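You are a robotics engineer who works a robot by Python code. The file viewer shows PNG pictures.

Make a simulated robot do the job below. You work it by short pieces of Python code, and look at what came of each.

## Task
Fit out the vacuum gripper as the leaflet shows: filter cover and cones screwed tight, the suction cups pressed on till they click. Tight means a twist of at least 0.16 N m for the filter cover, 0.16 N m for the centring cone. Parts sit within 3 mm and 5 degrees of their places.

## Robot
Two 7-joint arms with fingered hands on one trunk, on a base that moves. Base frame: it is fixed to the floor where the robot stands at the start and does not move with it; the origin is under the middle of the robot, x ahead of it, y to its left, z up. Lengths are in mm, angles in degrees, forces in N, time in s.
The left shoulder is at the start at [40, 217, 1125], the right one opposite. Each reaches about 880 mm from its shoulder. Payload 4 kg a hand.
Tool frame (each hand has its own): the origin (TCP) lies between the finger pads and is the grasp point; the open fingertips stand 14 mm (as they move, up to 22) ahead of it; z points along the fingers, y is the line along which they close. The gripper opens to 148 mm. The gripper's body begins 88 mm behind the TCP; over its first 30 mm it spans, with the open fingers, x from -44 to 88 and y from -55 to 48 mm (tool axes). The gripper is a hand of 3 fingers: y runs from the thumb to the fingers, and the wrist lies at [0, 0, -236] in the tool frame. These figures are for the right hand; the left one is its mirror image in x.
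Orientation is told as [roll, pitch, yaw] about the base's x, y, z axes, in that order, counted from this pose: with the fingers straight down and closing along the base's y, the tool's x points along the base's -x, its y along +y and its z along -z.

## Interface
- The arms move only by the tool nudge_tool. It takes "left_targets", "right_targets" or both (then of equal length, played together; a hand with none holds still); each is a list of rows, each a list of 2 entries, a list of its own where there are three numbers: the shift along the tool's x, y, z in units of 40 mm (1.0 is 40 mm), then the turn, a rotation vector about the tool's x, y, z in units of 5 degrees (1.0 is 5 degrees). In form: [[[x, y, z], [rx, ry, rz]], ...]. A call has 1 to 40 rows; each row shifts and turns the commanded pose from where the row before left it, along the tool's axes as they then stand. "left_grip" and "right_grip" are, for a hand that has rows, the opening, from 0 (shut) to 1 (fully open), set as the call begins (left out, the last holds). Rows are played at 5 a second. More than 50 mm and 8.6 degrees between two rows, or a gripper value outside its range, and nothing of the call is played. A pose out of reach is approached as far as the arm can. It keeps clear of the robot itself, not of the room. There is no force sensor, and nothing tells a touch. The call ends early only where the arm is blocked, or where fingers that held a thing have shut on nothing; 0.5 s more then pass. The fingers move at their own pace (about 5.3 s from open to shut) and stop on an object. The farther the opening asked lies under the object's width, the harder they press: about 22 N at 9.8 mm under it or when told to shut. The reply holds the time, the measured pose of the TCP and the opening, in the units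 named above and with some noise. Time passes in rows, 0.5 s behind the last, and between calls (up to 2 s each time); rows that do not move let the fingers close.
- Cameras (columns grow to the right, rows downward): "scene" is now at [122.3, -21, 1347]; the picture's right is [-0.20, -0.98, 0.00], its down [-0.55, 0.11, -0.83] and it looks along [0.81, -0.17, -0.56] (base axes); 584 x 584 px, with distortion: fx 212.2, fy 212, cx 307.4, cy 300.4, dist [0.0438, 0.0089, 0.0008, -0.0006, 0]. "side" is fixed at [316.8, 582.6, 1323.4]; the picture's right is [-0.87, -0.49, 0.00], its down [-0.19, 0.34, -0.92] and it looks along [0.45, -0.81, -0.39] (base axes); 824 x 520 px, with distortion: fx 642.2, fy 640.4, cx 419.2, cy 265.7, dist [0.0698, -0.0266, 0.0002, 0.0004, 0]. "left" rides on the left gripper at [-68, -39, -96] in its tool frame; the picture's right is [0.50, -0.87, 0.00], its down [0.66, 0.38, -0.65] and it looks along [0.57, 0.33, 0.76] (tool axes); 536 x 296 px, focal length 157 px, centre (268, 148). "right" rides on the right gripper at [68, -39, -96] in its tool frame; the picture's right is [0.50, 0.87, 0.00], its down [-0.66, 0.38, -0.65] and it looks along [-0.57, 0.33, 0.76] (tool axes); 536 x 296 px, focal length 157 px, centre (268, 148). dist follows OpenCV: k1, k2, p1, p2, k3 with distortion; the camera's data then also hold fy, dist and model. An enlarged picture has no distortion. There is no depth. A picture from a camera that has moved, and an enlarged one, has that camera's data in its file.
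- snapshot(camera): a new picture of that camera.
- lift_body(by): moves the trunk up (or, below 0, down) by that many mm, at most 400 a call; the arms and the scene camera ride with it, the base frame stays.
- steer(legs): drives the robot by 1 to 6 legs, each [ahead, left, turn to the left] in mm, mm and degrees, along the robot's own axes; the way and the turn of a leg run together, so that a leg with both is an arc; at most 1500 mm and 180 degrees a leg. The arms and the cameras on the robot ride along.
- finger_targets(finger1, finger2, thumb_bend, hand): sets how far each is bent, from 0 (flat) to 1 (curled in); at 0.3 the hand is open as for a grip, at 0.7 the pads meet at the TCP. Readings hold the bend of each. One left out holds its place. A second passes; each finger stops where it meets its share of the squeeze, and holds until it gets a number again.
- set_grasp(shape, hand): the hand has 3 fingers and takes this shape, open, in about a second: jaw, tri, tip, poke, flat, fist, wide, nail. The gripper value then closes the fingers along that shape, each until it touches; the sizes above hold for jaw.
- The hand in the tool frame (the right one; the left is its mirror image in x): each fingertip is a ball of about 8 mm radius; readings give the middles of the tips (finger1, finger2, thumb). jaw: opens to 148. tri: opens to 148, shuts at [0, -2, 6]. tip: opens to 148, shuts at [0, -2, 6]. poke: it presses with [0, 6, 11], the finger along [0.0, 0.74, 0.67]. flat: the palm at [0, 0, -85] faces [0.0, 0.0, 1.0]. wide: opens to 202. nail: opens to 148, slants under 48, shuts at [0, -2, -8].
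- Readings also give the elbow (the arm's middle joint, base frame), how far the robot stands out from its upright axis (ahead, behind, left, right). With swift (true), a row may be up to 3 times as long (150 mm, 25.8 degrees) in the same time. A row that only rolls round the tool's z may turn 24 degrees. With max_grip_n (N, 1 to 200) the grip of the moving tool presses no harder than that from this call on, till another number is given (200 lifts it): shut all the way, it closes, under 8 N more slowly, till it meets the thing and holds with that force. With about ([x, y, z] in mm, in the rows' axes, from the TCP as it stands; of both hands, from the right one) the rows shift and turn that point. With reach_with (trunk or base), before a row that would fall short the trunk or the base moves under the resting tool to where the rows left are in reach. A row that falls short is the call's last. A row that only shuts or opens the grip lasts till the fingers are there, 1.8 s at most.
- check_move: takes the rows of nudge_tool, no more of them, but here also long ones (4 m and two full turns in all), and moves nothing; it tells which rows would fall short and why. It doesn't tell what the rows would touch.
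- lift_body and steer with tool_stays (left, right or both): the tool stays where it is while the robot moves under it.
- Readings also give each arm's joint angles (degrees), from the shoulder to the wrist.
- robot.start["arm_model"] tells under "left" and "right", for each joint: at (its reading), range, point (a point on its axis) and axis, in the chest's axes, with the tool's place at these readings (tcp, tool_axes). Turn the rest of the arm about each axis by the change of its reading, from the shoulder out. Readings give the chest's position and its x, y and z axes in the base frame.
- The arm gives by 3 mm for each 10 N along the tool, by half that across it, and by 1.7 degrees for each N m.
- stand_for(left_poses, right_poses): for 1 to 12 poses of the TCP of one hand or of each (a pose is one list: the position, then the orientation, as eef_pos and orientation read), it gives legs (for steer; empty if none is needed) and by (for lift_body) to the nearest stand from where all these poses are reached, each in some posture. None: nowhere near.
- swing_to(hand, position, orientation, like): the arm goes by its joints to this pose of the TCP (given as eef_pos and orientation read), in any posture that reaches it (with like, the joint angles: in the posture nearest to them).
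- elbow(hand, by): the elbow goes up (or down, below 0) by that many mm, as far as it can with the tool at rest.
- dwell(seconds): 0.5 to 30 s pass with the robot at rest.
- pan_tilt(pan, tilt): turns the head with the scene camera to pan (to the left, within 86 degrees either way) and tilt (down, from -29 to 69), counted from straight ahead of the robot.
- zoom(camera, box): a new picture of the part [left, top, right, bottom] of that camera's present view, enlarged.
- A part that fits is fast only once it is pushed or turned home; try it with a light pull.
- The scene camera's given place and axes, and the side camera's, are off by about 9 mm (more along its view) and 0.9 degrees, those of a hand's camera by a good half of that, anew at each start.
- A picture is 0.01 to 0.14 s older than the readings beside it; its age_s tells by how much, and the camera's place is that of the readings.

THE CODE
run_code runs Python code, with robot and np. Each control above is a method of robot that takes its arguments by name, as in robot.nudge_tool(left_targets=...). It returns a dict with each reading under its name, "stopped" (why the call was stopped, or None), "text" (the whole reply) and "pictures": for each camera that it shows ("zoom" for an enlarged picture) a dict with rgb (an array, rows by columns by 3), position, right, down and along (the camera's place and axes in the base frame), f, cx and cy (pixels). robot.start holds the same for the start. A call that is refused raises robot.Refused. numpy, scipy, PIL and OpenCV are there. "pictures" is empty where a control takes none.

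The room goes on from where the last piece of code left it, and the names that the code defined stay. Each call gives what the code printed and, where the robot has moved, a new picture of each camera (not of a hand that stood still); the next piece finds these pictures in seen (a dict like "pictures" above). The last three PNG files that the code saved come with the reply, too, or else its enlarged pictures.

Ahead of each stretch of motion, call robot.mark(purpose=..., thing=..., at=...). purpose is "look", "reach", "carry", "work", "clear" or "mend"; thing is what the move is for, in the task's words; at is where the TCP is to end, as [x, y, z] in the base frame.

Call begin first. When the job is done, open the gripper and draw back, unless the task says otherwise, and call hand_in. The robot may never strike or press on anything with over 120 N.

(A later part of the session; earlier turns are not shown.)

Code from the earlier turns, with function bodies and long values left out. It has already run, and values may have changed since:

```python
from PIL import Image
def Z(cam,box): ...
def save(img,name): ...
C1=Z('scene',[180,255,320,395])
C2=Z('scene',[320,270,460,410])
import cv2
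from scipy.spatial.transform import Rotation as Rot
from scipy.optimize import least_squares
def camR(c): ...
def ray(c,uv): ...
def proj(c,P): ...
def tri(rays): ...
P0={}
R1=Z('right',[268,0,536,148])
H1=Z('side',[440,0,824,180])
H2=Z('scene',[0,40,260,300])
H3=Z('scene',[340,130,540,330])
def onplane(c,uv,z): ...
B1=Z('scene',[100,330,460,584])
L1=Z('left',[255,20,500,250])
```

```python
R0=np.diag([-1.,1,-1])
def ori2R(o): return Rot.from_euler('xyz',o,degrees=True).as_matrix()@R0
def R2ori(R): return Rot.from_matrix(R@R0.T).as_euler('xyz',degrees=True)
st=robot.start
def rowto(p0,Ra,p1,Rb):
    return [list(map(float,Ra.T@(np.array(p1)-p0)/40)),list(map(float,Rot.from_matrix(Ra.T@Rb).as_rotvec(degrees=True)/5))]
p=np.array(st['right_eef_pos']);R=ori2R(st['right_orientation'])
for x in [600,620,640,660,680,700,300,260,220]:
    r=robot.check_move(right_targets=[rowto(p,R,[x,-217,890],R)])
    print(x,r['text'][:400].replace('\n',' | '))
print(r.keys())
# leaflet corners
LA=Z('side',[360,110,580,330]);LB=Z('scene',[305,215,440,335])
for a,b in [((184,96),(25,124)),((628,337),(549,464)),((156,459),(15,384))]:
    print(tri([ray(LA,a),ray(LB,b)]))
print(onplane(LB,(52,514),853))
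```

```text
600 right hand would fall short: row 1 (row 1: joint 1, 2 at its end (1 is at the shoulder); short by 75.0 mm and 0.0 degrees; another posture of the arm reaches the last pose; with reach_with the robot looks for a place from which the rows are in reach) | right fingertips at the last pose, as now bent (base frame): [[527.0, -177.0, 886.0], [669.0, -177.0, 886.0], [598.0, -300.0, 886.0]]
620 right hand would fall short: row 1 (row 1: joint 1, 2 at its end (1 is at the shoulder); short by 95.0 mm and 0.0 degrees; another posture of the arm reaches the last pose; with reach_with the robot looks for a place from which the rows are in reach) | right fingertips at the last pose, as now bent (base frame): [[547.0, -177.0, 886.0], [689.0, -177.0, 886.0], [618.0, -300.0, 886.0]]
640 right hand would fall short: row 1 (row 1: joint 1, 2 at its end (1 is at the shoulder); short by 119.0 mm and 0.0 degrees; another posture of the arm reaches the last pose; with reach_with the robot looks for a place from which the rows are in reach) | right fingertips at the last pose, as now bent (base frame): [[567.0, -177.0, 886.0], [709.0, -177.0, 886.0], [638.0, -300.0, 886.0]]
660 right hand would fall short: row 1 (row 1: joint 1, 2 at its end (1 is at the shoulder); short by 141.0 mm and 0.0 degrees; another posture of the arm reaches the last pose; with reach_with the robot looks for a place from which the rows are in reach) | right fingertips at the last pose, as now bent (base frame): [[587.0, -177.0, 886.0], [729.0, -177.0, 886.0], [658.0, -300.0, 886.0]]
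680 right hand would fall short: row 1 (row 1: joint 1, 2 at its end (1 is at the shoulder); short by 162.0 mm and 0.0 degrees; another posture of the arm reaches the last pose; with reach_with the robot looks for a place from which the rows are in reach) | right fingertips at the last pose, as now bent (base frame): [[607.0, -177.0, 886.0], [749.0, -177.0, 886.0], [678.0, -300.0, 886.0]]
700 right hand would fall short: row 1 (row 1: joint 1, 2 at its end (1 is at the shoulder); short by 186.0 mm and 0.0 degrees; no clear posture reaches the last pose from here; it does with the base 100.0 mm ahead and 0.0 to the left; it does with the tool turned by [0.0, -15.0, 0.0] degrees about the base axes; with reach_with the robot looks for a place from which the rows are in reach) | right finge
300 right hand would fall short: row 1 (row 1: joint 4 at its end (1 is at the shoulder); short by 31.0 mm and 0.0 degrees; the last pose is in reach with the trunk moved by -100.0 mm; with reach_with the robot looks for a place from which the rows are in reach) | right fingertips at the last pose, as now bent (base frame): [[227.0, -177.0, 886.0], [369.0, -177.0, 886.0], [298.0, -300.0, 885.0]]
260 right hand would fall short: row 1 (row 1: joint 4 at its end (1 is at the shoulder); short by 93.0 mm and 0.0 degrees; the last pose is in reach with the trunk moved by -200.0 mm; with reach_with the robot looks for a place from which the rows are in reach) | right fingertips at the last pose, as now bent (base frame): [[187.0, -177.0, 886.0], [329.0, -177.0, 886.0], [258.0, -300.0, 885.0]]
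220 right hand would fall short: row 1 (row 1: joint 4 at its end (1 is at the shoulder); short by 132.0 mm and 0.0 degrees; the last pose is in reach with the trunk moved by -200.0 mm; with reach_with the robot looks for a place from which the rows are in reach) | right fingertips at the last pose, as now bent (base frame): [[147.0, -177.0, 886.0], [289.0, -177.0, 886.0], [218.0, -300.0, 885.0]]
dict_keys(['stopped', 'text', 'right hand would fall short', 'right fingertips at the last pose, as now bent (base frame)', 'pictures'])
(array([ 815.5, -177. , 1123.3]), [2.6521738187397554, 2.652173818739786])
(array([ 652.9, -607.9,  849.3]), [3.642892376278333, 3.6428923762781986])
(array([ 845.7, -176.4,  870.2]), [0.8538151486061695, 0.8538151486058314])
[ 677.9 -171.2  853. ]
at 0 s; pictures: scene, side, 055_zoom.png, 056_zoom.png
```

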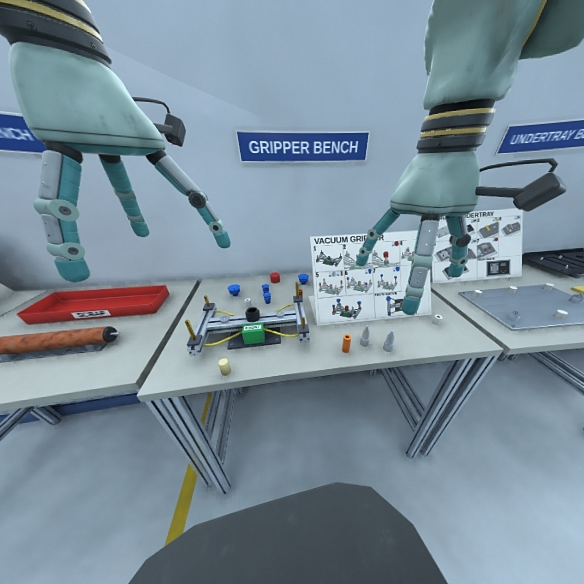

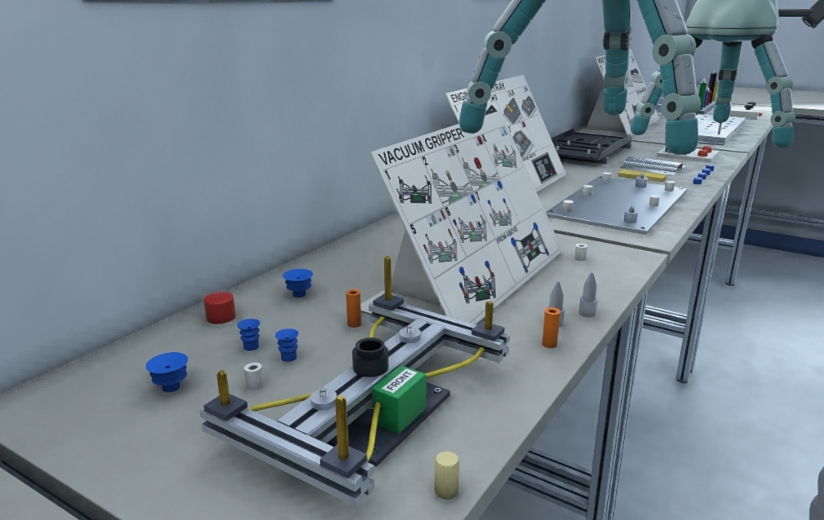

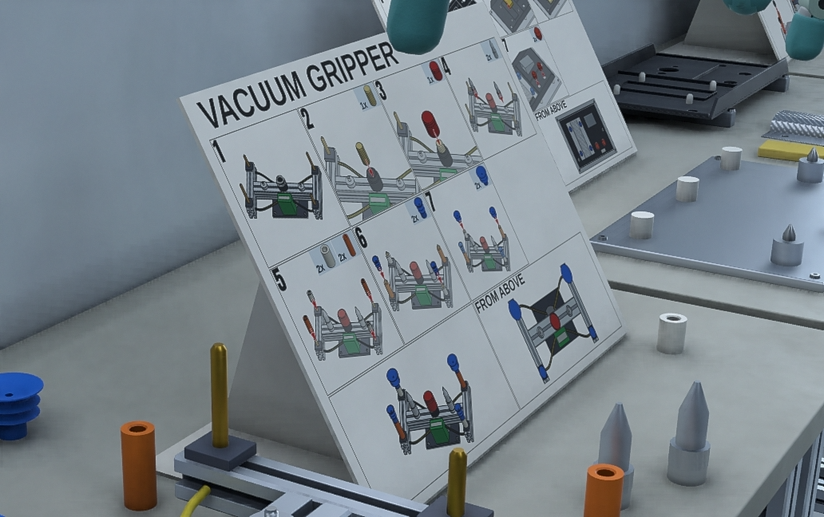

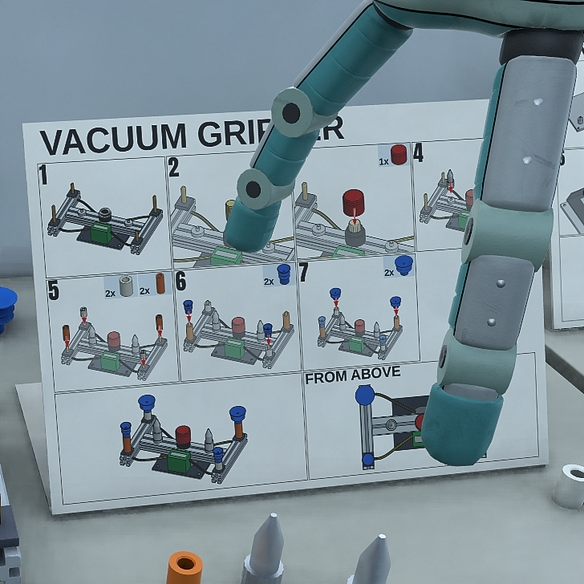

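```python
AM=st['arm_model']
def rod(a,t):
    K=np.array([[0,-a[2],a[1]],[a[2],0,-a[0]],[-a[1],a[0],0]]);return np.eye(3)+np.sin(t)*K+(1-np.cos(t))*K@K
_M={h:dict(at=np.array(AM[h]['at']),pt=np.array(AM[h]['point']),ax=np.array([np.array(a)/np.linalg.norm(a) for a in AM[h]['axis']]),tcp=np.array(AM[h]['tcp']),T=np.array(AM[h]['tool_axes']).T,rng=np.array(AM[h]['range'])) for h in AM}
def fk(h,q):
    m=_M[h];R=np.eye(3);t=np.zeros(3);pts=[];axs=[]
    for i in range(7):
        pts.append(R@m['pt'][i]+t);axs.append(R@m['ax'][i])
        Ri=rod(m['ax'][i],np.radians(q[i]-m['at'][i]))
        t=R@(m['pt'][i]-Ri@m['pt'][i])+t;R=R@Ri
    return R@m['tcp']+t,R@m['T'],np.array(pts),np.array(axs)
def ik(h,p,R,q0,it=60,center=0.0):
    m=_M[h];q=np.array(q0,float);mid=m['rng'].mean(1);half=(m['rng'][:,1]-m['rng'][:,0])/2
    for k in range(it):
        pp,RR,pts,axs=fk(h,q)
        e=np.r_[(p-pp)/300,Rot.from_matrix(R@RR.T).as_rotvec()]
        if np.linalg.norm(e)<1e-4 and (center==0 or k>it-5):break
        J=np.vstack([np.cross(axs,pp-pts).T/300,axs.T])
        Ji=J.T@np.linalg.inv(J@J.T+1e-4*np.eye(6))
        dq=Ji@e
        if center and k<it-8: dq+=(np.eye(7)-Ji@J)@(-center*((q-mid)/half)**5)
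        dq*=min(1,0.3/max(1e-9,np.abs(dq).max()))
        q=np.clip(q+np.degrees(dq),m['rng'][:,0]+1,m['rng'][:,1]-1)
    pp,RR,pts,axs=fk(h,q)
    return q,np.linalg.norm(p-pp)+300*np.linalg.norm(Rot.from_matrix(R@RR.T).as_rotvec()),pts
def Rz(a): return rod([0,0,1],np.radians(a))
def ikw(h,P,yaw,base,q0,zc=1125,**k):
    Rb=Rz(base[2]);o=np.array([base[0],base[1],zc-5])+Rb@[8,0,0]
    q,e,pts=ik(h,Rb.T@(np.array(P)-o),Rb.T@ori2R([0,0,yaw]),q0,**k)
    return q,e,pts@Rb.T+o
for h in ['left','right']:
    print(h,fk(h,[0,0,0,2,0,0,0])[0],fk(h,[0,0,0,90,0,0,0])[0],fk(h,[90,0,-90,90,0,0,0])[0],fk(h,[90,0,90,90,0,0,0])[0])
qL=np.array(st['left_joint angles'])
for base,zc in [((245,-60,-50),1125),((245,-60,-50),1000),((250,-120,-45),1050)]:
  print(base,zc)
  for k in ['filter','house','cover','bigL','bigR','smB','smF','whiteL','orB','pinBL','pinBR','pinFL','pinFR','studL','studR','orF','cone1','cone2','whiteR']:
    q,e,pts=ikw('left',P0[k]-[0,0,5],-50,base,qL,zc=zc,center=0.3)
    print(k,q,round(e,1),pts[3])
```

```text
left [  56.8  216.8 -878.5] [ 580.8  217.  -392.6] [ 431.3 -326.4    2.6] [431.3 760.7   2. ]
right [  57.2 -216.4 -878.2] [ 580.9 -216.2 -392.1] [431.  327.6   2.2] [ 430.9 -759.6    2.9]
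(245, -60, -50) 1125
filter [  70.6  146.   -84.7  143.  -118.5   87.2  -89.4] 327.8 [ 442.   399.7 1217.1]
house [  52.4  107.7  -44.5  143.  -109.   104.   -78.8] 48.3 [ 673.1  319.2 1192.8]
cover [  98.9   64.3 -105.8   57.2 -115.1  103.7 -130.4] 0.0 [ 800.   109.  1141.8]
bigL [  45.9   98.9  -52.8   90.2 -115.   100.7 -128.1] 0.0 [ 711.6  289.1 1156.7]
bigR [  98.5   53.5 -105.7   63.5 -113.2  102.  -112.9] 0.0 [ 804.9   40.8 1148.9]
smB [  91.9   83.5  -91.    94.8 -125.8  111.  -114.8] 0.0 [ 760.7  222.6 1122.7]
smF [  81.4   88.2  -80.   111.6 -126.1  111.8 -103.1] 0.0 [ 745.2  248.3 1119.8]
whiteL [  49.3  101.8  -57.9  114.2 -115.    95.6 -104.6] 0.0 [ 699.7  300.4 1165.2]
orB [ 101.1   68.8 -100.7  107.2 -120.5  107.6  -86.3] 0.0 [ 793.6  137.1 1146.4]
pinBL [  51.6  130.4  -63.1  123.5  -97.7   88.1 -119.5] 0.0 [ 562.1  359.9 1265.2]
pinBR [ 115.2   70.8 -100.1  122.2 -116.7  120.3  -79.5] 0.0 [ 783.8  157.3 1179.3]
pinFL [  79.8  146.   -60.2  143.  -104.4  117.3 -124.3] 47.4 [ 431.9  406.8 1185.5]
pinFR [ 109.7   60.6  -92.1  143.  -106.4  107.9  -34.2] 84.7 [ 796.4   92.9 1189.7]
studL [  56.8  127.6  -64.4  143.  -105.4   87.2  -95.1] 22.6 [ 570.1  366.8 1241.1]
studR [  96.6   82.7  -85.6  143.  -119.9  117.6  -66.2] 24.5 [ 762.6  218.7 1131.9]
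orF [ 102.7   34.3 -101.6  137.7 -114.5   95.   -16.8] 0.0 [ 778.9  -75.9 1186.1]
cone1 [ 105.1   28.7 -102.2  122.8 -109.6   94.5  -26.6] 0.0 [ 762.7 -106.1 1202.7]
cone2 [ 105.    17.5 -102.8  111.1 -106.7   92.5  -26.8] 0.0 [ 725.  -166.7 1207.8]
whiteR [  90.5  -22.  -112.8    7.4  -98.9  104.7  -94.3] 23.1 [ 526.  -310.  1113.5]
(245, -60, -50) 1000
filter [ 80.9 130.6 -29.  143.  -80.  124.9 -95.6] 175.4 [ 518.3  398.8 1056.6]
house [ 169.    87.9 -121.6  135.9 -136.6  163.  -118.7] 118.9 [ 733.1  262.6 1030.8]
cover [ 118.5   59.2 -117.6   50.3 -118.5  120.1 -142.6] 0.0 [ 792.1   92.8 1084.2]
bigL [  10.   117.5  -23.5   85.1  -91.7   98.  -135.1] 0.0 [ 691.6  258.6 1155.8]
bigR [ 114.8   49.4 -113.6   57.1 -113.6  117.  -124.1] 0.0 [ 792.2   29.1 1093.9]
smB [ 128.5   79.  -111.9   89.9 -133.2  134.8 -129.8] 0.0 [ 763.3  209.8 1047.4]
smF [ 124.3   84.  -102.5  106.7 -135.4  141.9 -121.3] 0.0 [ 753.6  232.1 1028.5]
whiteL [  20.9  117.8  -25.2  110.   -95.    95.9 -112.3] 0.0 [ 671.1  282.1 1154. ]
orB [ 123.3   64.7 -108.3  101.3 -116.8  123.4  -97.2] 0.0 [ 784.   130.3 1088.4]
pinBL [  47.4  134.8  -42.   113.2  -94.5  111.3 -135.1] 0.0 [ 543.5  348.  1175.8]
pinBR [ 138.1   63.4 -108.5  110.3 -111.8  135.1  -92.9] 0.0 [ 765.4  146.3 1130.4]
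pinFL [  68.8  146.   -33.5  132.9  -96.4  135.8 -138.3] 0.2 [ 436.2  389.4 1124.2]
pinFR [128.1  57.4 -85.5 138.3 -90.1 121.2 -46.9] 0.0 [ 774.1  101.  1135.1]
studL [  56.   131.1  -37.   135.2  -93.2  111.9 -111.7] 0.0 [ 547.3  364.6 1141.6]
studR [ 128.5   76.6  -92.4  135.9 -109.1  136.8  -77.5] 0.0 [ 764.1  201.2 1066. ]
orF [118.3  35.4 -92.6 131.1 -95.6 103.4 -28.2] 0.0 [ 761.3  -46.5 1144.8]
cone1 [119.4  28.8 -96.5 115.8 -96.  104.5 -38.2] 0.0 [ 742.3  -81.8 1158. ]
cone2 [118.5  17.7 -97.7 104.5 -95.1 102.5 -38.2] 0.0 [ 705.3 -142.4 1163.6]
whiteR [ 107.   -15.5 -115.6   23.1  -89.2  109.7  -89.5] 51.1 [ 558.7 -288.7 1085.5]
(250, -120, -45) 1050
filter [  87.8  144.8  -56.3  143.  -100.3  121.6 -117.3] 181.7 [ 397.5  366.3 1072.2]
house [ 42.9 121.7 -28.5 140.6 -92.7 101.4 -96.3] 0.0 [ 586.6  301.  1194.7]
cover [ 111.3   61.6 -112.9   55.1 -116.9  113.3 -140.5] 0.0 [ 785.8   87.2 1107.3]
bigL [  22.6  102.   -22.7   84.3 -115.6  111.8 -141.6] 0.0 [ 689.4  256.6 1115.8]
bigR [ 109.2   52.9 -110.    65.5 -113.6  110.7 -120.2] 0.0 [ 792.9   32.  1116.6]
smB [ 113.6   81.8 -102.3   92.3 -130.8  126.2 -129.1] 0.0 [ 741.7  200.8 1072.6]
smF [ 101.2   87.4  -86.1  109.3 -132.3  131.4 -120.3] 0.0 [ 723.6  227.7 1056.8]
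whiteL [  28.5  110.3  -33.9  110.5 -103.9   96.7 -115.7] 0.0 [ 658.7  271.3 1155. ]
orB [ 114.9   68.7 -104.3  107.6 -118.6  118.3  -96.5] 0.0 [ 772.4  130.9 1106.7]
pinBL [  47.8  132.8  -51.4  113.4  -94.5  101.1 -137.7] 0.0 [ 523.   316.1 1214. ]
pinBR [ 130.3   69.4 -103.9  118.7 -114.   131.6  -92.4] 0.0 [ 756.2  150.  1141.3]
pinFL [  73.6  146.   -47.8  134.1 -102.7  128.7 -145.2] 9.8 [ 399.   353.4 1146.2]
pinFR [121.6  63.2 -83.4 143.  -91.9 117.2 -46.4] 55.4 [ 769.4  109.7 1149.5]
studL [  58.8  132.1  -51.6  136.4  -97.8  102.4 -116.8] 0.0 [ 506.4  336.5 1178.8]
studR [ 113.8   83.8  -84.1  142.3 -113.8  133.8  -82.4] 0.0 [ 732.8  213.5 1076.5]
orF [ 112.3   36.4  -92.8  142.4 -100.8   99.   -21.2] 0.0 [ 774.9  -65.  1163.8]
cone1 [114.2  30.3 -96.  127.8 -99.8  99.3 -30.4] 0.0 [ 760.3  -99.3 1179.4]
cone2 [113.9  18.7 -97.2 117.5 -98.4  96.6 -28.7] 0.0 [ 727.9 -165.  1187.8]
whiteR [ 100.8  -11.2 -103.5   40.8 -105.2  107.   -78.6] 0.0 [ 609.6 -313.6 1106.3]
at 0 s; pictures: none, as the robot has not moved
```

```python
SZ={'side':(824,520),'scene':(584,584),'left':(536,296),'right':(536,296)}
def snap(cam): 
    c=robot.snapshot(camera=cam)['pictures'][cam];c['cam']=cam;return c
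def zat(cam,P,k=6,c=None):
    if c is None:c=snap(cam)
    u,v=proj(c,P);W,H=SZ[cam];w,h=W/k/2,H/k/2
    u=np.clip(u,w,W-w);v=np.clip(v,h,H-h)
    z=Z(cam,[u-w,v-h,u+w,v+h]);z['cam']=cam;return z
def crop(z,P,half_mm,out=400,pr=None):
    pr=pr or proj
    u,v=pr(z,P);d=(np.asarray(P)-z['position'])@z['along'];h=half_mm*z['f']/d;s=out/(2*h)
    M=np.array([[s,0,out/2-s*u],[0,s,out/2-s*v]])
    im=cv2.warpAffine(z['rgb'],M,(out,out),flags=cv2.INTER_CUBIC)
    c=dict(z);c.update(rgb=im,f=z['f']*s,cx=s*z['cx']+M[0,2],cy=s*z['cy']+M[1,2]);return c
def sheet(ims,n,name):
    ims=list(ims)
    while len(ims)%n: ims.append(np.zeros_like(ims[0]))
    save(np.vstack([np.hstack(ims[i:i+n]) for i in range(0,len(ims),n)]),name)
cs=snap('side');cc=snap('scene');cr=snap('right')
ZS={k:zat('side',P0[k]-[0,0,20],c=cs) for k in P0}
ZC={k:zat('scene',P0[k]-[0,0,20],c=cc) for k in P0}
ZR={k:zat('right',P0[k]-[0,0,20],c=cr) for k in P0}
CR={k:crop(ZS[k],P0[k]-[0,0,25],50,500) for k in P0}
sheet([CR[k]['rgb'] for k in ['filter','house','cover','cone2']],2,'a.png')
sheet([CR[k]['rgb'] for k in ['studL','pinFL','pinBL','orF']],2,'b.png')
sheet([CR[k]['rgb'] for k in ['whiteL','smF','bigL','pinBR']],2,'c.png')
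print([ZS[k]['position'] for k in list(P0)[:3]],[ZC[k]['position'] for k in list(P0)[:3]],[ZR[k]['position'] for k in list(P0)[:3]])
```

```text
[array([ 316.8,  582.6, 1323.4]), array([ 316.8,  582.6, 1323.4]), array([ 316.8,  582.6, 1323.4])] [array([ 122.3,  -21. , 1347. ]), array([ 122.3,  -21. , 1347. ]), array([ 122.3,  -21. , 1347. ])] [array([ 320.1, -272.3, 1279.9]), array([ 320.1, -272.3, 1279.9]), array([ 320.1, -272.3, 1279.9])]
at 0 s; pictures: a.png, b.png, c.png
```

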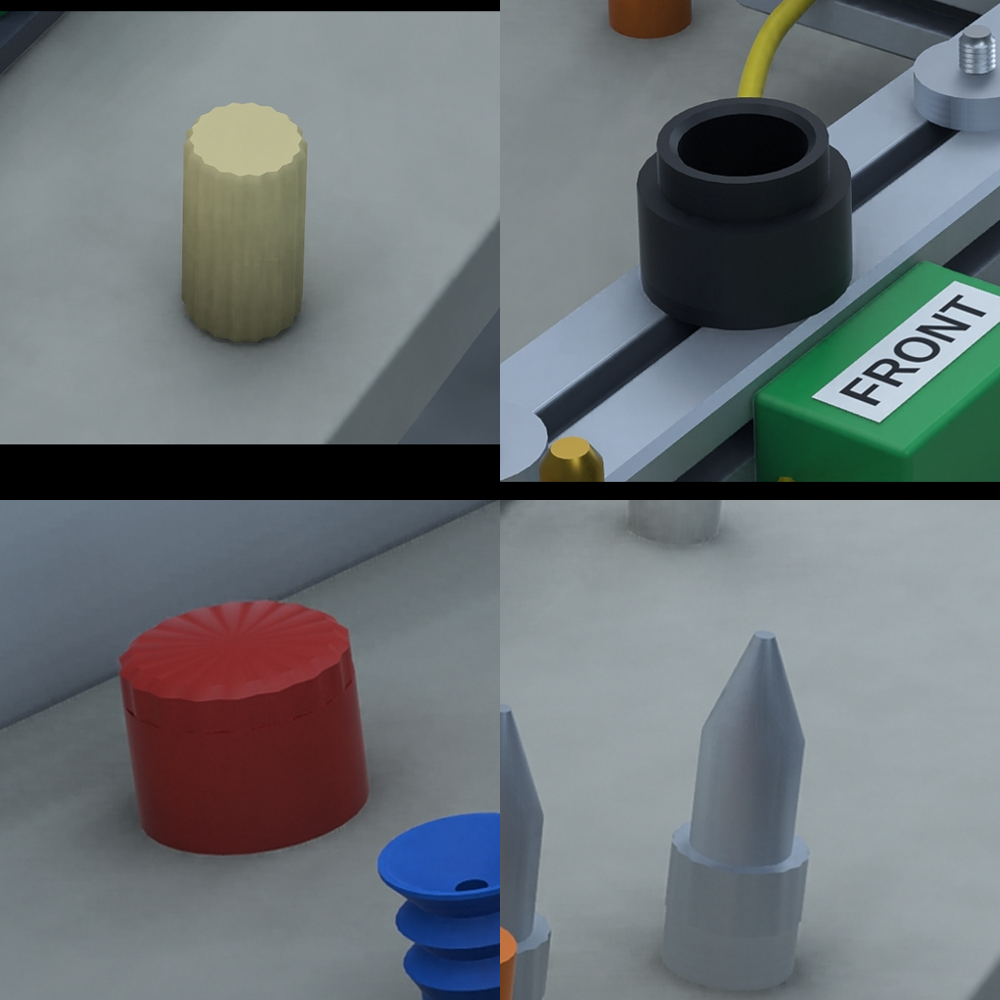

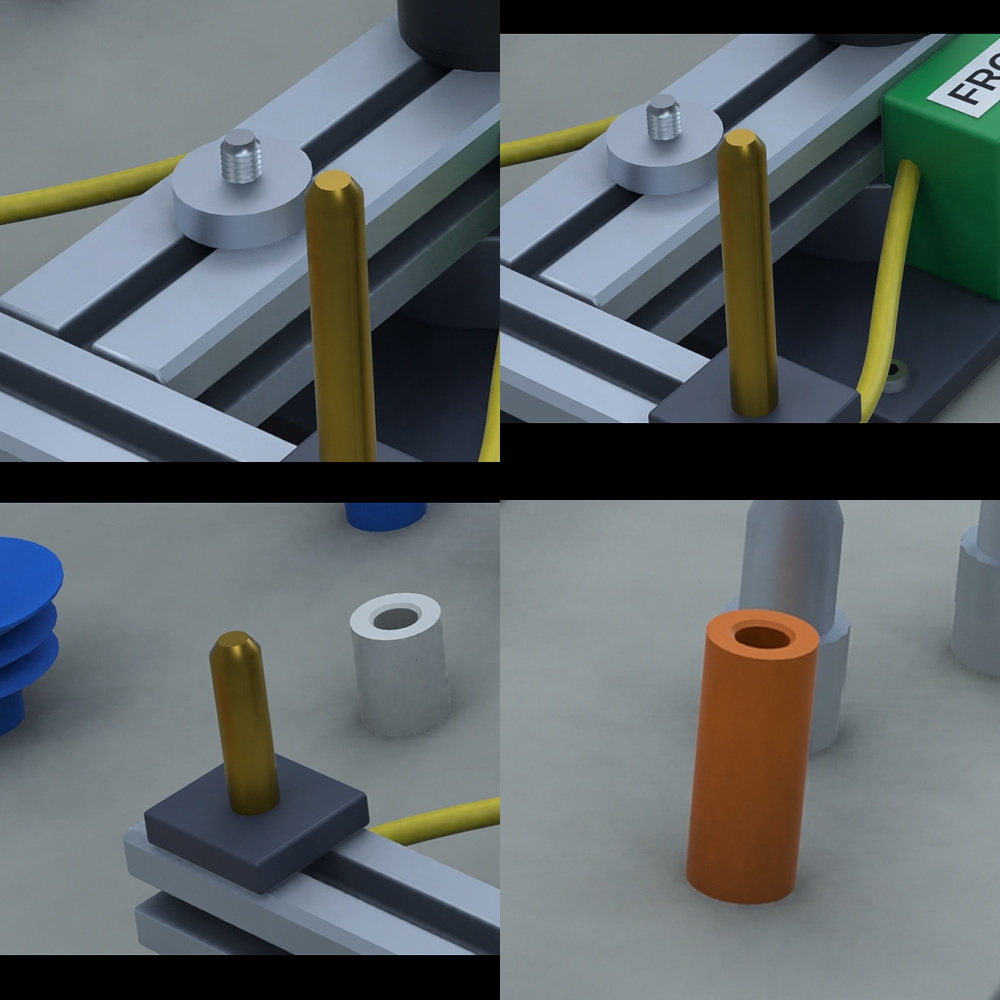

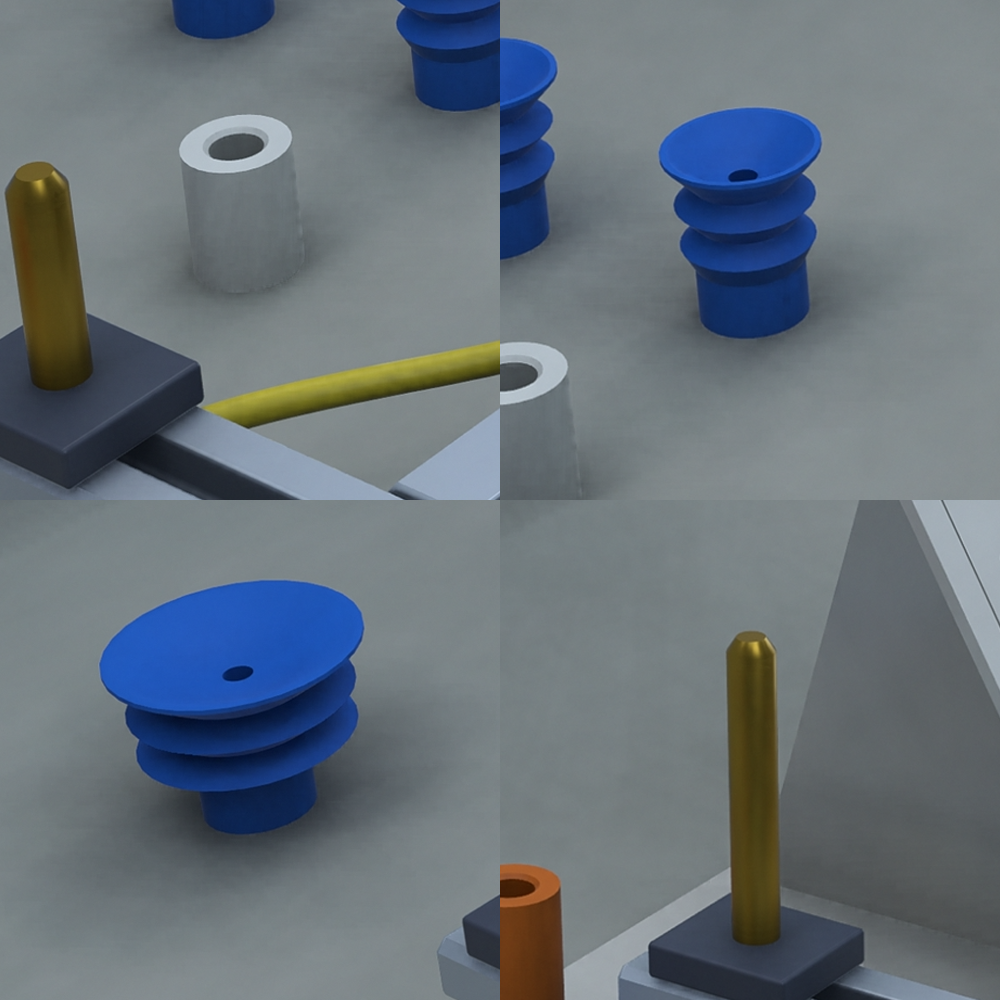

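```python
# models: origin at top centre, z up; ('c',r,z,kind) circles ; ('s',r0,z0,r1,z1) side outlines
MOD={
'filter':[('c',11,0,'full'),('s',12,-3,12,-36)],
'house':[('c',17,0,'full'),('c',12.8,-2,'back'),('s',21,-10,21,-28),('c',21,-30,'front')],
'cover':[('c',21.8,0,'full'),('s',22,-3,22,-30)],
'cone':[('c',2,0,'back'),('s',2,0,10,-22),('s',10,-24,10,-45),('s',13.4,-50,13.4,-60)],
'stud':[('c',3,0,'full'),('c',13,-10,'full')],
'pinL':[('c',3,0,'full'),('s',5,-6,5,-60)],
'pinS':[('c',3,0,'full'),('s',5,-6,5,-36)],
'or':[('c',11,0,'full'),('s',11,-3,11,-54)],
'white':[('c',11,0,'full')],
'sm':[('c',15,0,'full')],
'big':[('c',24,0,'full')],
}
KIND={'pinBL':'pinS','pinFR':'pinS','pinBR':'pinL','pinFL':'pinL','house':'house','studL':'stud','studR':'stud','filter':'filter','cover':'cover','bigL':'big','bigR':'big','smB':'sm','smF':'sm','whiteL':'white','whiteR':'white','orB':'or','orF':'or','cone1':'cone','cone2':'cone'}
def outline(c,P,mod,ax=(0,0,1),pr=None):
    pr=pr or proj
    ax=np.array(ax,float);ax/=np.linalg.norm(ax);P=np.asarray(P,float)
    v=c['position']-P;e1=v-ax*(v@ax);D=np.linalg.norm(e1);e1/=D;e2=np.cross(ax,e1)
    X=[];T=[]
    for m in mod:
        if m[0]=='c':
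            _,r,z,kind=m;n=int(max(16,r*4))
            a={'full':np.linspace(0,2*np.pi,n,endpoint=False),'front':np.linspace(-1.35,1.35,n//2),'back':np.pi+np.linspace(-1.5,1.5,n//2)}[kind]
            X.append(P+ax*z+r*(np.outer(np.cos(a),e1)+np.outer(np.sin(a),e2)));T.append(-np.outer(np.sin(a),e1)+np.outer(np.cos(a),e2))
        else:
            _,r0,z0,r1,z1=m;n=int(max(4,abs(z1-z0)/2.5));t=np.linspace(0,1,n)
            k=(r1-r0)/(z1-z0);ca=np.clip((r0+k*(v@ax-z0))/D,-1,1)
            for s in(1,-1):
                e=ca*e1+s*np.sqrt(1-ca*ca)*e2
                A=P+ax*z0+r0*e;B=P+ax*z1+r1*e
                X.append(A+np.outer(t,B-A));T.append(np.tile((B-A)/np.linalg.norm(B-A),(n,1)))
    X=np.vstack(X);T=np.vstack(T);U=pr(c,X);d=pr(c,X+0.05*T)-U;d/=np.linalg.norm(d,axis=1)[:,None]
    return U,np.c_[-d[:,1],d[:,0]]
def grads(im,s=1.2):
    g=cv2.GaussianBlur(np.sqrt(im.astype(np.float32)+8)*16,(0,0),s)
    return cv2.Sobel(g,cv2.CV_32F,1,0)/8,cv2.Sobel(g,cv2.CV_32F,0,1)/8
def resp(G,U,N):
    sh=U.shape[:-1];mx=U[...,0].astype(np.float32).reshape(-1,sh[-1]);my=U[...,1].astype(np.float32).reshape(-1,sh[-1])
    gx=cv2.remap(G[0],mx,my,cv2.INTER_LINEAR);gy=cv2.remap(G[1],mx,my,cv2.INTER_LINEAR)
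    a=np.linalg.norm(gx*N[...,0,None]+gy*N[...,1,None],axis=-1);b=np.linalg.norm(gx*N[...,1,None]-gy*N[...,0,None],axis=-1)
    return np.sqrt(np.maximum(a-b,0)+0.3).reshape(sh)
def fit2d(c,P,mod,rng,ax=(0,0,1),s=1.5):
    U,N=outline(c,P,mod,ax);G=grads(c['rgb'],s);best=np.zeros(2)
    for R_,stp in((rng,max(1,rng/60)),(2,0.2)):
        g=np.arange(-R_,R_+1e-6,stp);O=np.stack(np.meshgrid(g,g),-1).reshape(-1,2)+best
        sc=resp(G,U[None]+O[:,None],N).mean(1);best=O[sc.argmax()]
    return best,sc.max(),U+best
def draw(im,U,col=(255,255,0),txt=None,r=1):
    im=np.ascontiguousarray(im.copy())
    for u in np.atleast_2d(U): cv2.circle(im,(int(round(u[0]*16)),int(round(u[1]*16))),int(r*14),col,-1,cv2.LINE_AA,4)
    if txt: cv2.putText(im,txt,(4,16),0,0.55,(255,255,255),1,cv2.LINE_AA)
    return im
OBS=[]
def strip(c): return {k:v for k,v in c.items() if k!='rgb'}
for nm,ZZ,rg in(('a',ZS,4),('b',ZC,4),('c',ZR,16)):
    ims=[]
    for k in P0:
        c=crop(ZZ[k],P0[k]-[0,0,15],45,360)
        o,sc,U=fit2d(c,P0[k],MOD[KIND[k]],rg*4)
        OBS.append(dict(k=k,c=strip(c),uv=proj(c,P0[k])+o,tag=c['cam']+'0',ok=True))
        ims.append(cv2.resize(draw(c['rgb'],U,txt=k),(280,280),interpolation=cv2.INTER_AREA))
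    sheet(ims,5,nm+'.png')
```

```text
at 0 s; pictures: a.png, b.png, c.png
```

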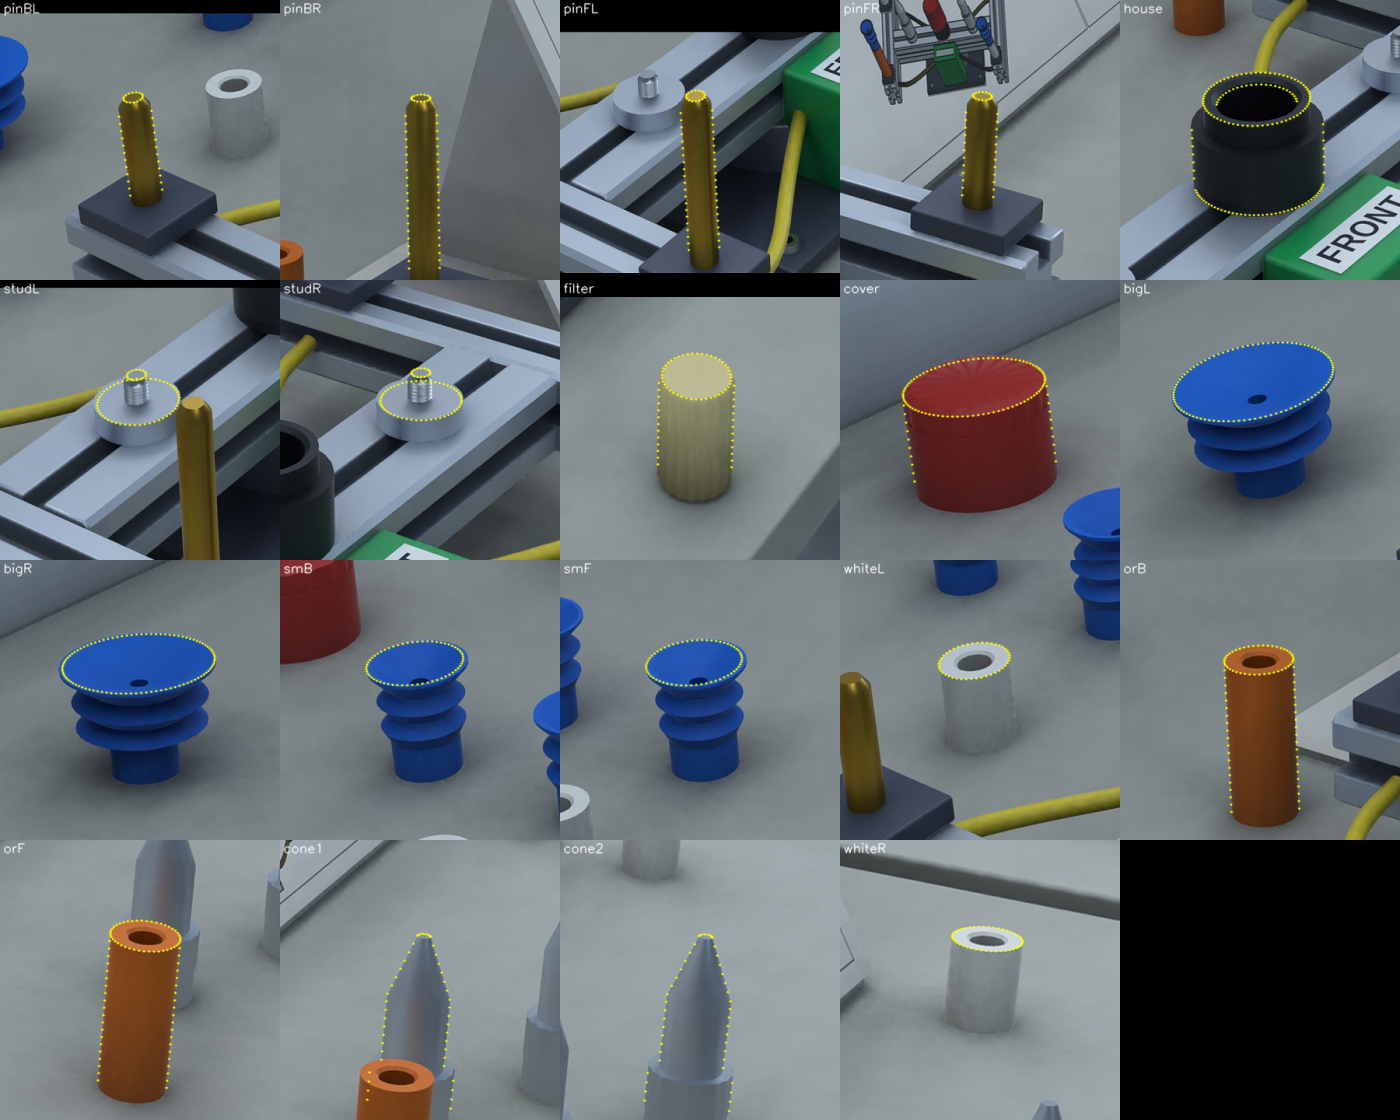

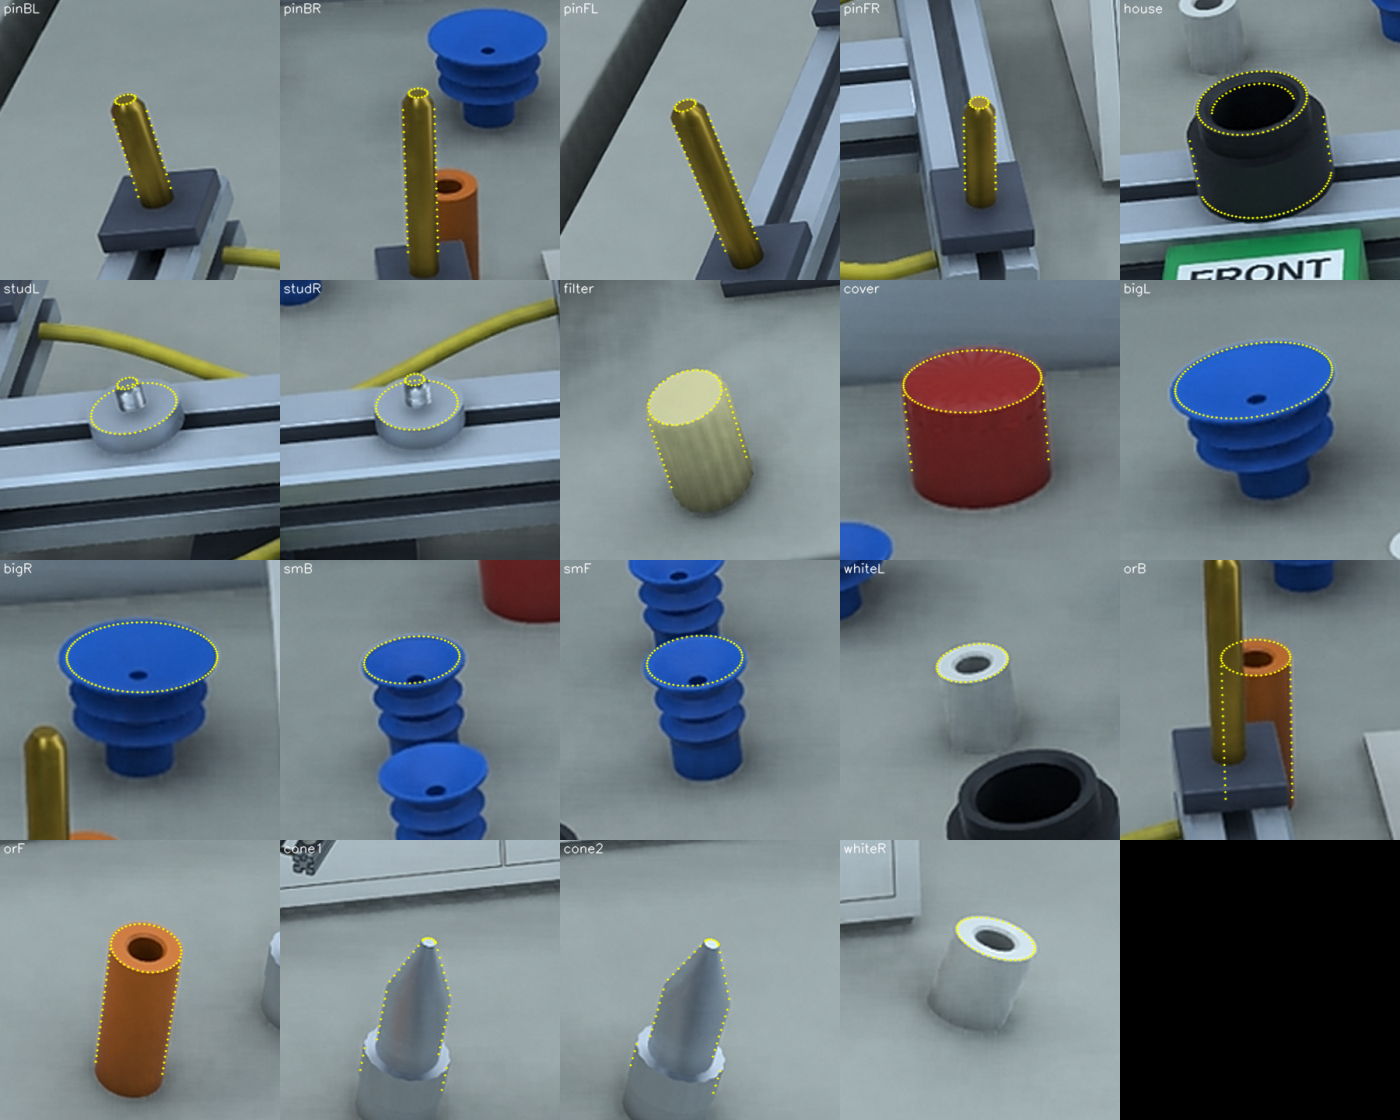

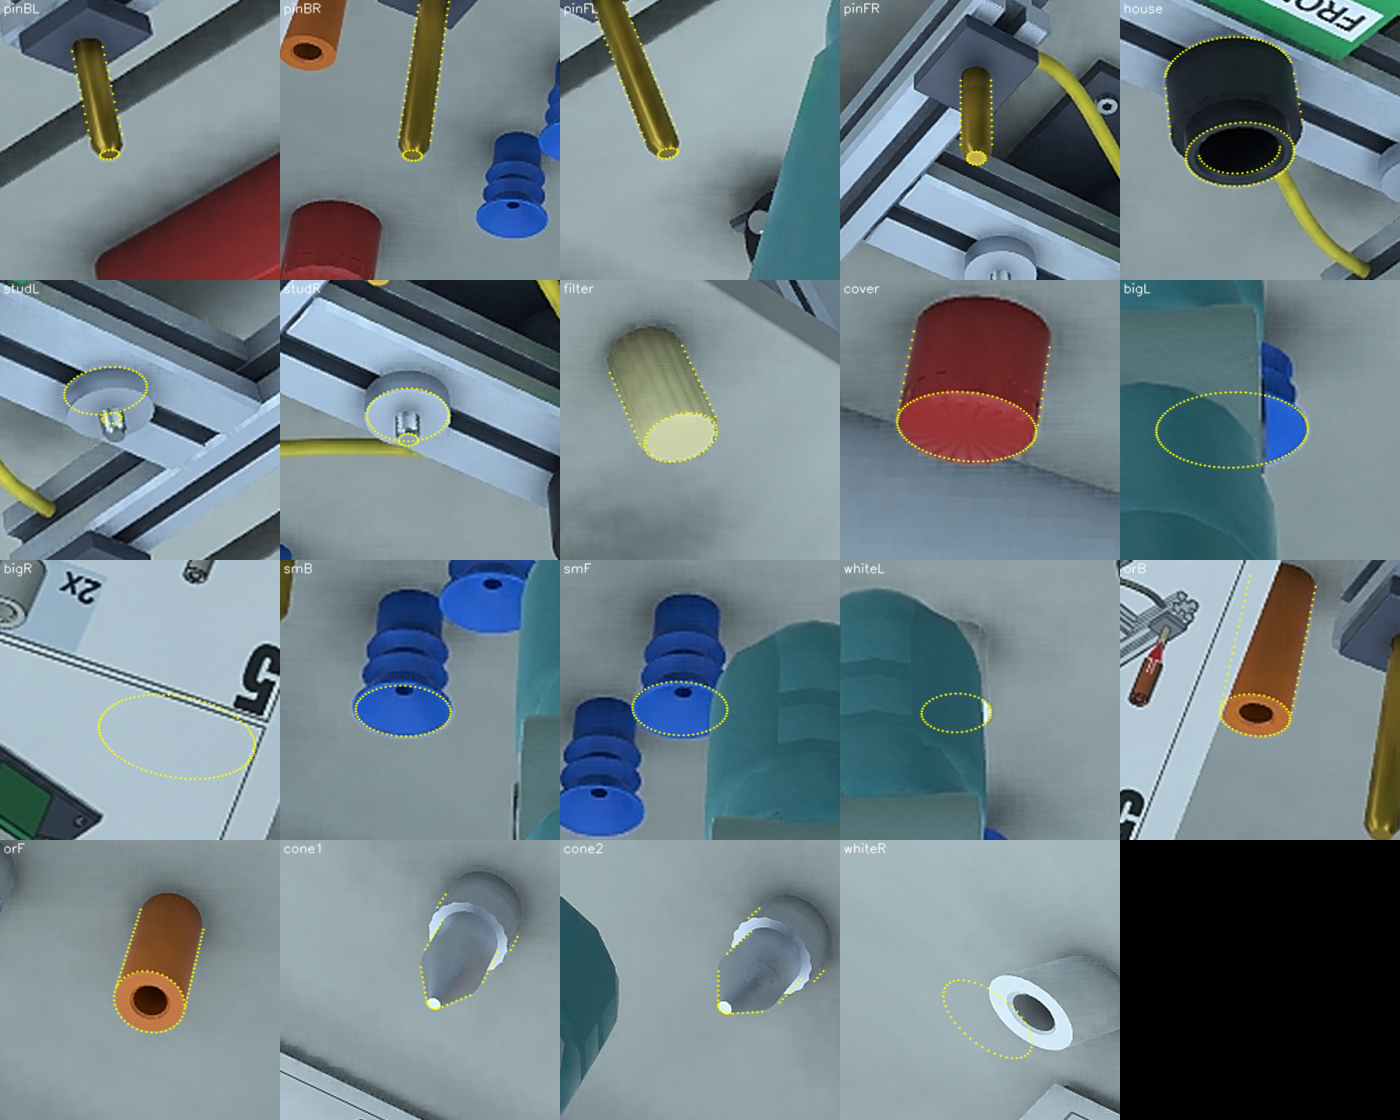

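```python
MOD['big']=[('c',25,-0.4,'full')];MOD['sm']=[('c',16,-0.4,'full')];MOD['stud']=[('c',3,0,'full'),('c',13.6,-10,'full'),('c',13.6,-16,'front')]
CAMS=['side','scene','left','right']
CAL={c:np.zeros(7) for c in CAMS}
LM={k:v.copy() for k,v in P0.items()}
VW={}
def fix(c,cal=None,vw=None):
    cal=CAL[c['cam']] if cal is None else cal
    R=camR(c);p=c['position']+R@cal[:3];R=R@Rot.from_rotvec(np.radians(cal[3:6])).as_matrix()
    if vw is not None: p=p+vw[:3];R=Rot.from_rotvec(np.radians(vw[3:])).as_matrix()@R
    d=dict(c);d.update(position=p,right=R[:,0],down=R[:,1],along=R[:,2],f=c['f']*(1+cal[6]/100))
    if 'fy' in c:d['fy']=c['fy']*(1+cal[6]/100)
    return d
def fit2d(c,P,mod,rng,ax=(0,0,1),s=1.5):
    U,N=outline(c,P,mod,ax);G=grads(c['rgb'],s);u0=proj(c,P)
    g=np.arange(-rng,rng+1e-6,max(1,rng/60));O=np.stack(np.meshgrid(g,g),-1).reshape(-1,2)
    b0=O[resp(G,U[None]+O[:,None],N).mean(1).argmax()];res=[]
    g=np.arange(-4,4.01,0.25);O=np.stack(np.meshgrid(g,g),-1).reshape(-1,2)+b0
    for k in np.arange(0.96,1.041,0.01):
        Uk=u0+(U-u0)*k;sc=resp(G,Uk[None]+O[:,None],N).mean(1);res.append((sc.max(),k,O[sc.argmax()],Uk))
    sc,k,b,Uk=max(res,key=lambda x:x[0]);fit2d.k=k
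    return b,sc,Uk+b
def survey(cam,keys,tag,rg=4,ZZ=None,size=240,kz=None):
    global OBS
    OBS=[o for o in OBS if not(o['tag']==tag and o['k'] in keys)]
    ims=[];c0=None if ZZ else snap(cam)
    for k in keys:
        P=LM[k]-[0,0,15]
        if ZZ: z=ZZ[k]
        else:
            u,v=proj(c0,LM[k]);W,H=SZ[cam];d=(P-c0['position'])@c0['along']
            if d<30 or not(3<u<W-3 and 3<v<H-3): continue
            z=zat(cam,P,k=float(np.clip(H/(110*c0['f']/d),1.5,6)),c=c0)
        c=crop(z,P,45,360,pr=lambda a,b:proj(fix(a),b));cf=fix(c)
        o,sc,U=fit2d(cf,LM[k],MOD[KIND[k]],rg*4)
        OBS.append(dict(k=k,c=strip(c),uv=proj(cf,LM[k])+o,tag=tag,ok=True,sk=fit2d.k))
        ims.append(cv2.resize(draw(c['rgb'],U,txt='%s %s %.1f %.1f k%.2f'%(tag,k,o[0]/4,o[1]/4,fit2d.k)),(size,size),interpolation=cv2.INTER_AREA))
    return ims
def drop(tag,keys):
    for o in OBS:
        if o['tag']==tag and o['k'] in keys:o['ok']=False
PAIRS=[('pinBL','pinFR'),('pinBR','pinFL'),('studL','studR'),('bigL','bigR'),('smB','smF'),('whiteL','whiteR'),('orB','orF'),('cone1','cone2')]
VSIG={'side':(1e-3,1e-4),'scene':(0.7,0.08),'left':(0.5,0.08),'right':(0.5,0.08)}
def BA(verbose=True):
    obs=[o for o in OBS if o['ok']];keys=[k for k in LM if any(o['k']==k for o in obs)];tags=sorted({o['tag'] for o in obs})
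    tc={o['tag']:o['c']['cam'] for o in obs}
    ci=np.array([CAMS.index(o['c']['cam']) for o in obs]);ki=np.array([keys.index(o['k']) for o in obs]);ti=np.array([tags.index(o['tag']) for o in obs])
    Rr=np.array([camR(o['c']) for o in obs]);pr=np.array([o['c']['position'] for o in obs])
    xy=np.array([(o['uv']-[o['c']['cx'],o['c']['cy']])/o['c']['f'] for o in obs])
    cs_=np.array([[7,7,9,.7,.7,.7,.3]]*2+[[4,4,5,.4,.4,.4,.3]]*2);vs=np.array([[VSIG[tc[t]][0]]*3+[VSIG[tc[t]][1]]*3 for t in tags])
    L0=np.array([LM[k] for k in keys]);nk=len(keys)
    def un(x): return x[:28].reshape(4,7),x[28:28+3*nk].reshape(-1,3),x[28+3*nk:].reshape(-1,6)
    def rep(x):
        C,L,V=un(x)
        p=pr+np.einsum('nij,nj->ni',Rr,C[ci,:3])+V[ti,:3]
        R=Rot.from_rotvec(np.radians(V[:,3:])).as_matrix()[ti]@Rr@Rot.from_rotvec(np.radians(C[:,3:6])).as_matrix()[ci]
        q=np.einsum('nij,ni->nj',R,L[ki]-p)
        return (q[:,:2]/q[:,2:]*(1+C[ci,6:]/100)-xy)*q[:,2:]
    def f(x):
        C,L,V=un(x);r=rep(x)/0.25;n=np.linalg.norm(r,axis=1,keepdims=True);r=r*np.sqrt(np.log1p((n/2)**2+1e-12)*4)/np.sqrt(n*n+4e-12)
        g=lambda k:L[keys.index(k)]
        ex=[(g(a)[2]-g(b)[2])/0.15 for a,b in PAIRS]
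        ex+=list(((g('pinBL')+g('pinFR'))/2-g('house'))[:2]/0.2)+list(((g('pinBR')+g('pinFL'))/2-g('house'))[:2]/0.2)+list(((g('studL')+g('studR'))/2-g('house'))[:2]/0.2)
        return np.r_[r.ravel(),(C/cs_).ravel(),(V/vs).ravel(),ex,(L-L0).ravel()/200]
    x0=np.r_[np.ravel([CAL[c] for c in CAMS]),L0.ravel(),np.ravel([VW.get(t,np.zeros(6)) for t in tags])]
    s=least_squares(f,x0,x_scale='jac',max_nfev=60);C,L,V=un(s.x)
    sd=np.sqrt(np.diag(np.linalg.inv(s.jac.T@s.jac)));Cs,Ls,_=un(sd)
    for i,c in enumerate(CAMS):CAL[c]=C[i]
    for i,k in enumerate(keys):LM[k]=L[i]
    for i,t in enumerate(tags):VW[t]=V[i]
    e=np.linalg.norm(rep(s.x),axis=1)
    print('median %.2f'%np.median(e),'outliers',[(o['tag'],o['k'],round(float(x),1)) for o,x in zip(obs,e) if x>0.7])
    if verbose:
        with np.printoptions(precision=2):
            for i,c in enumerate(CAMS):print(c,C[i],'sd',Cs[i])
            for t in tags:
                if tc[t]!='side' and (verbose==2):print(t,VW[t])
        for i,k in enumerate(keys):print(k,L[i],'sd',Ls[i])
OBS=[]
survey('side',list(P0),'side0',4,ZS);survey('scene',list(P0),'scene0',4,ZC);ims=survey('right',list(P0),'right0',24,ZR)
drop('right0',['bigL','bigR','whiteL'])
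BA(False)
a=survey('side',list(P0),'side0',2,ZS);b=survey('scene',list(P0),'scene0',2,ZC);ims=survey('right',list(P0),'right0',3,ZR)
drop('right0',['bigL','bigR','whiteL'])
BA(2)
sheet(a,5,'a.png')
```

```text
median 0.10 outliers [('side0', 'cone1', 0.8), ('right0', 'whiteR', 3.1)]
median 0.06 outliers [('side0', 'cone1', 0.9)]
side [-0.56  2.86 -1.31 -0.22  0.01 -0.11 -0.01] sd [5.25 4.02 7.1  0.06 0.26 0.12 0.24]
scene [ 1.04  5.6  18.03 -0.09 -0.07  0.38  0.1 ] sd [3.41 3.3  4.47 0.11 0.25 0.18 0.22]
left [ 0.  0.  0. -0. -0. -0. -0.] sd [4.  4.  5.  0.4 0.4 0.4 0.3]
right [ 0.95  1.72 -6.51  0.18  0.06 -0.05 -0.04] sd [3.66 3.28 3.9  0.12 0.2  0.22 0.26]
right0 [-0.03  0.    0.07 -0.    0.01  0.  ]
scene0 [ 0.06 -0.02 -0.11  0.    0.   -0.  ]
pinBL [776.3 181.  957. ] sd [5.9 5.1 4.7]
pinBR [ 757.9 -118.2  983.9] sd [5.8 4.1 4.5]
pinFL [616.6 190.8 983.9] sd [4.7 4.8 4.5]
pinFR [ 598.2 -108.3  956.9] sd [4.5 3.7 4.7]
house [687.2  36.3 940.9] sd [5.1 4.1 4.8]
studL [692.4 121.1 928. ] sd [5.2 4.5 4.9]
studR [682.1 -48.5 928.1] sd [5.1 3.9 4.9]
filter [545.  115.3 889.9] sd [4.2 4.2 5.2]
cover [1030.5  -56.3  882.1] sd [8.4 5.  5.3]
bigL [942.2 118.4 886.1] sd [7.4 5.2 5.3]
bigR [ 975.7 -181.4  886.1] sd [7.9 4.9 5.3]
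smB [924.6  -9.  886.1] sd [7.3 4.7 5.3]
smF [857.6 -11.8 886.1] sd [6.6 4.5 5.3]
whiteL [851.2  63.6 875.9] sd [6.6 4.7 5.4]
orB [ 833.9 -138.9  902.9] sd [6.5 4.4 5.1]
orF [ 549.6 -226.9  902.9] sd [4.3 3.9 5.1]
cone1 [ 564.  -292.7  919.7] sd [4.5 4.2 5. ]
cone2 [ 529.5 -352.3  919.7] sd [4.4 4.6 5. ]
whiteR [ 605.4 -574.8  875.9] sd [5.3 6.6 5.4]
at 0 s; pictures: a.png
```

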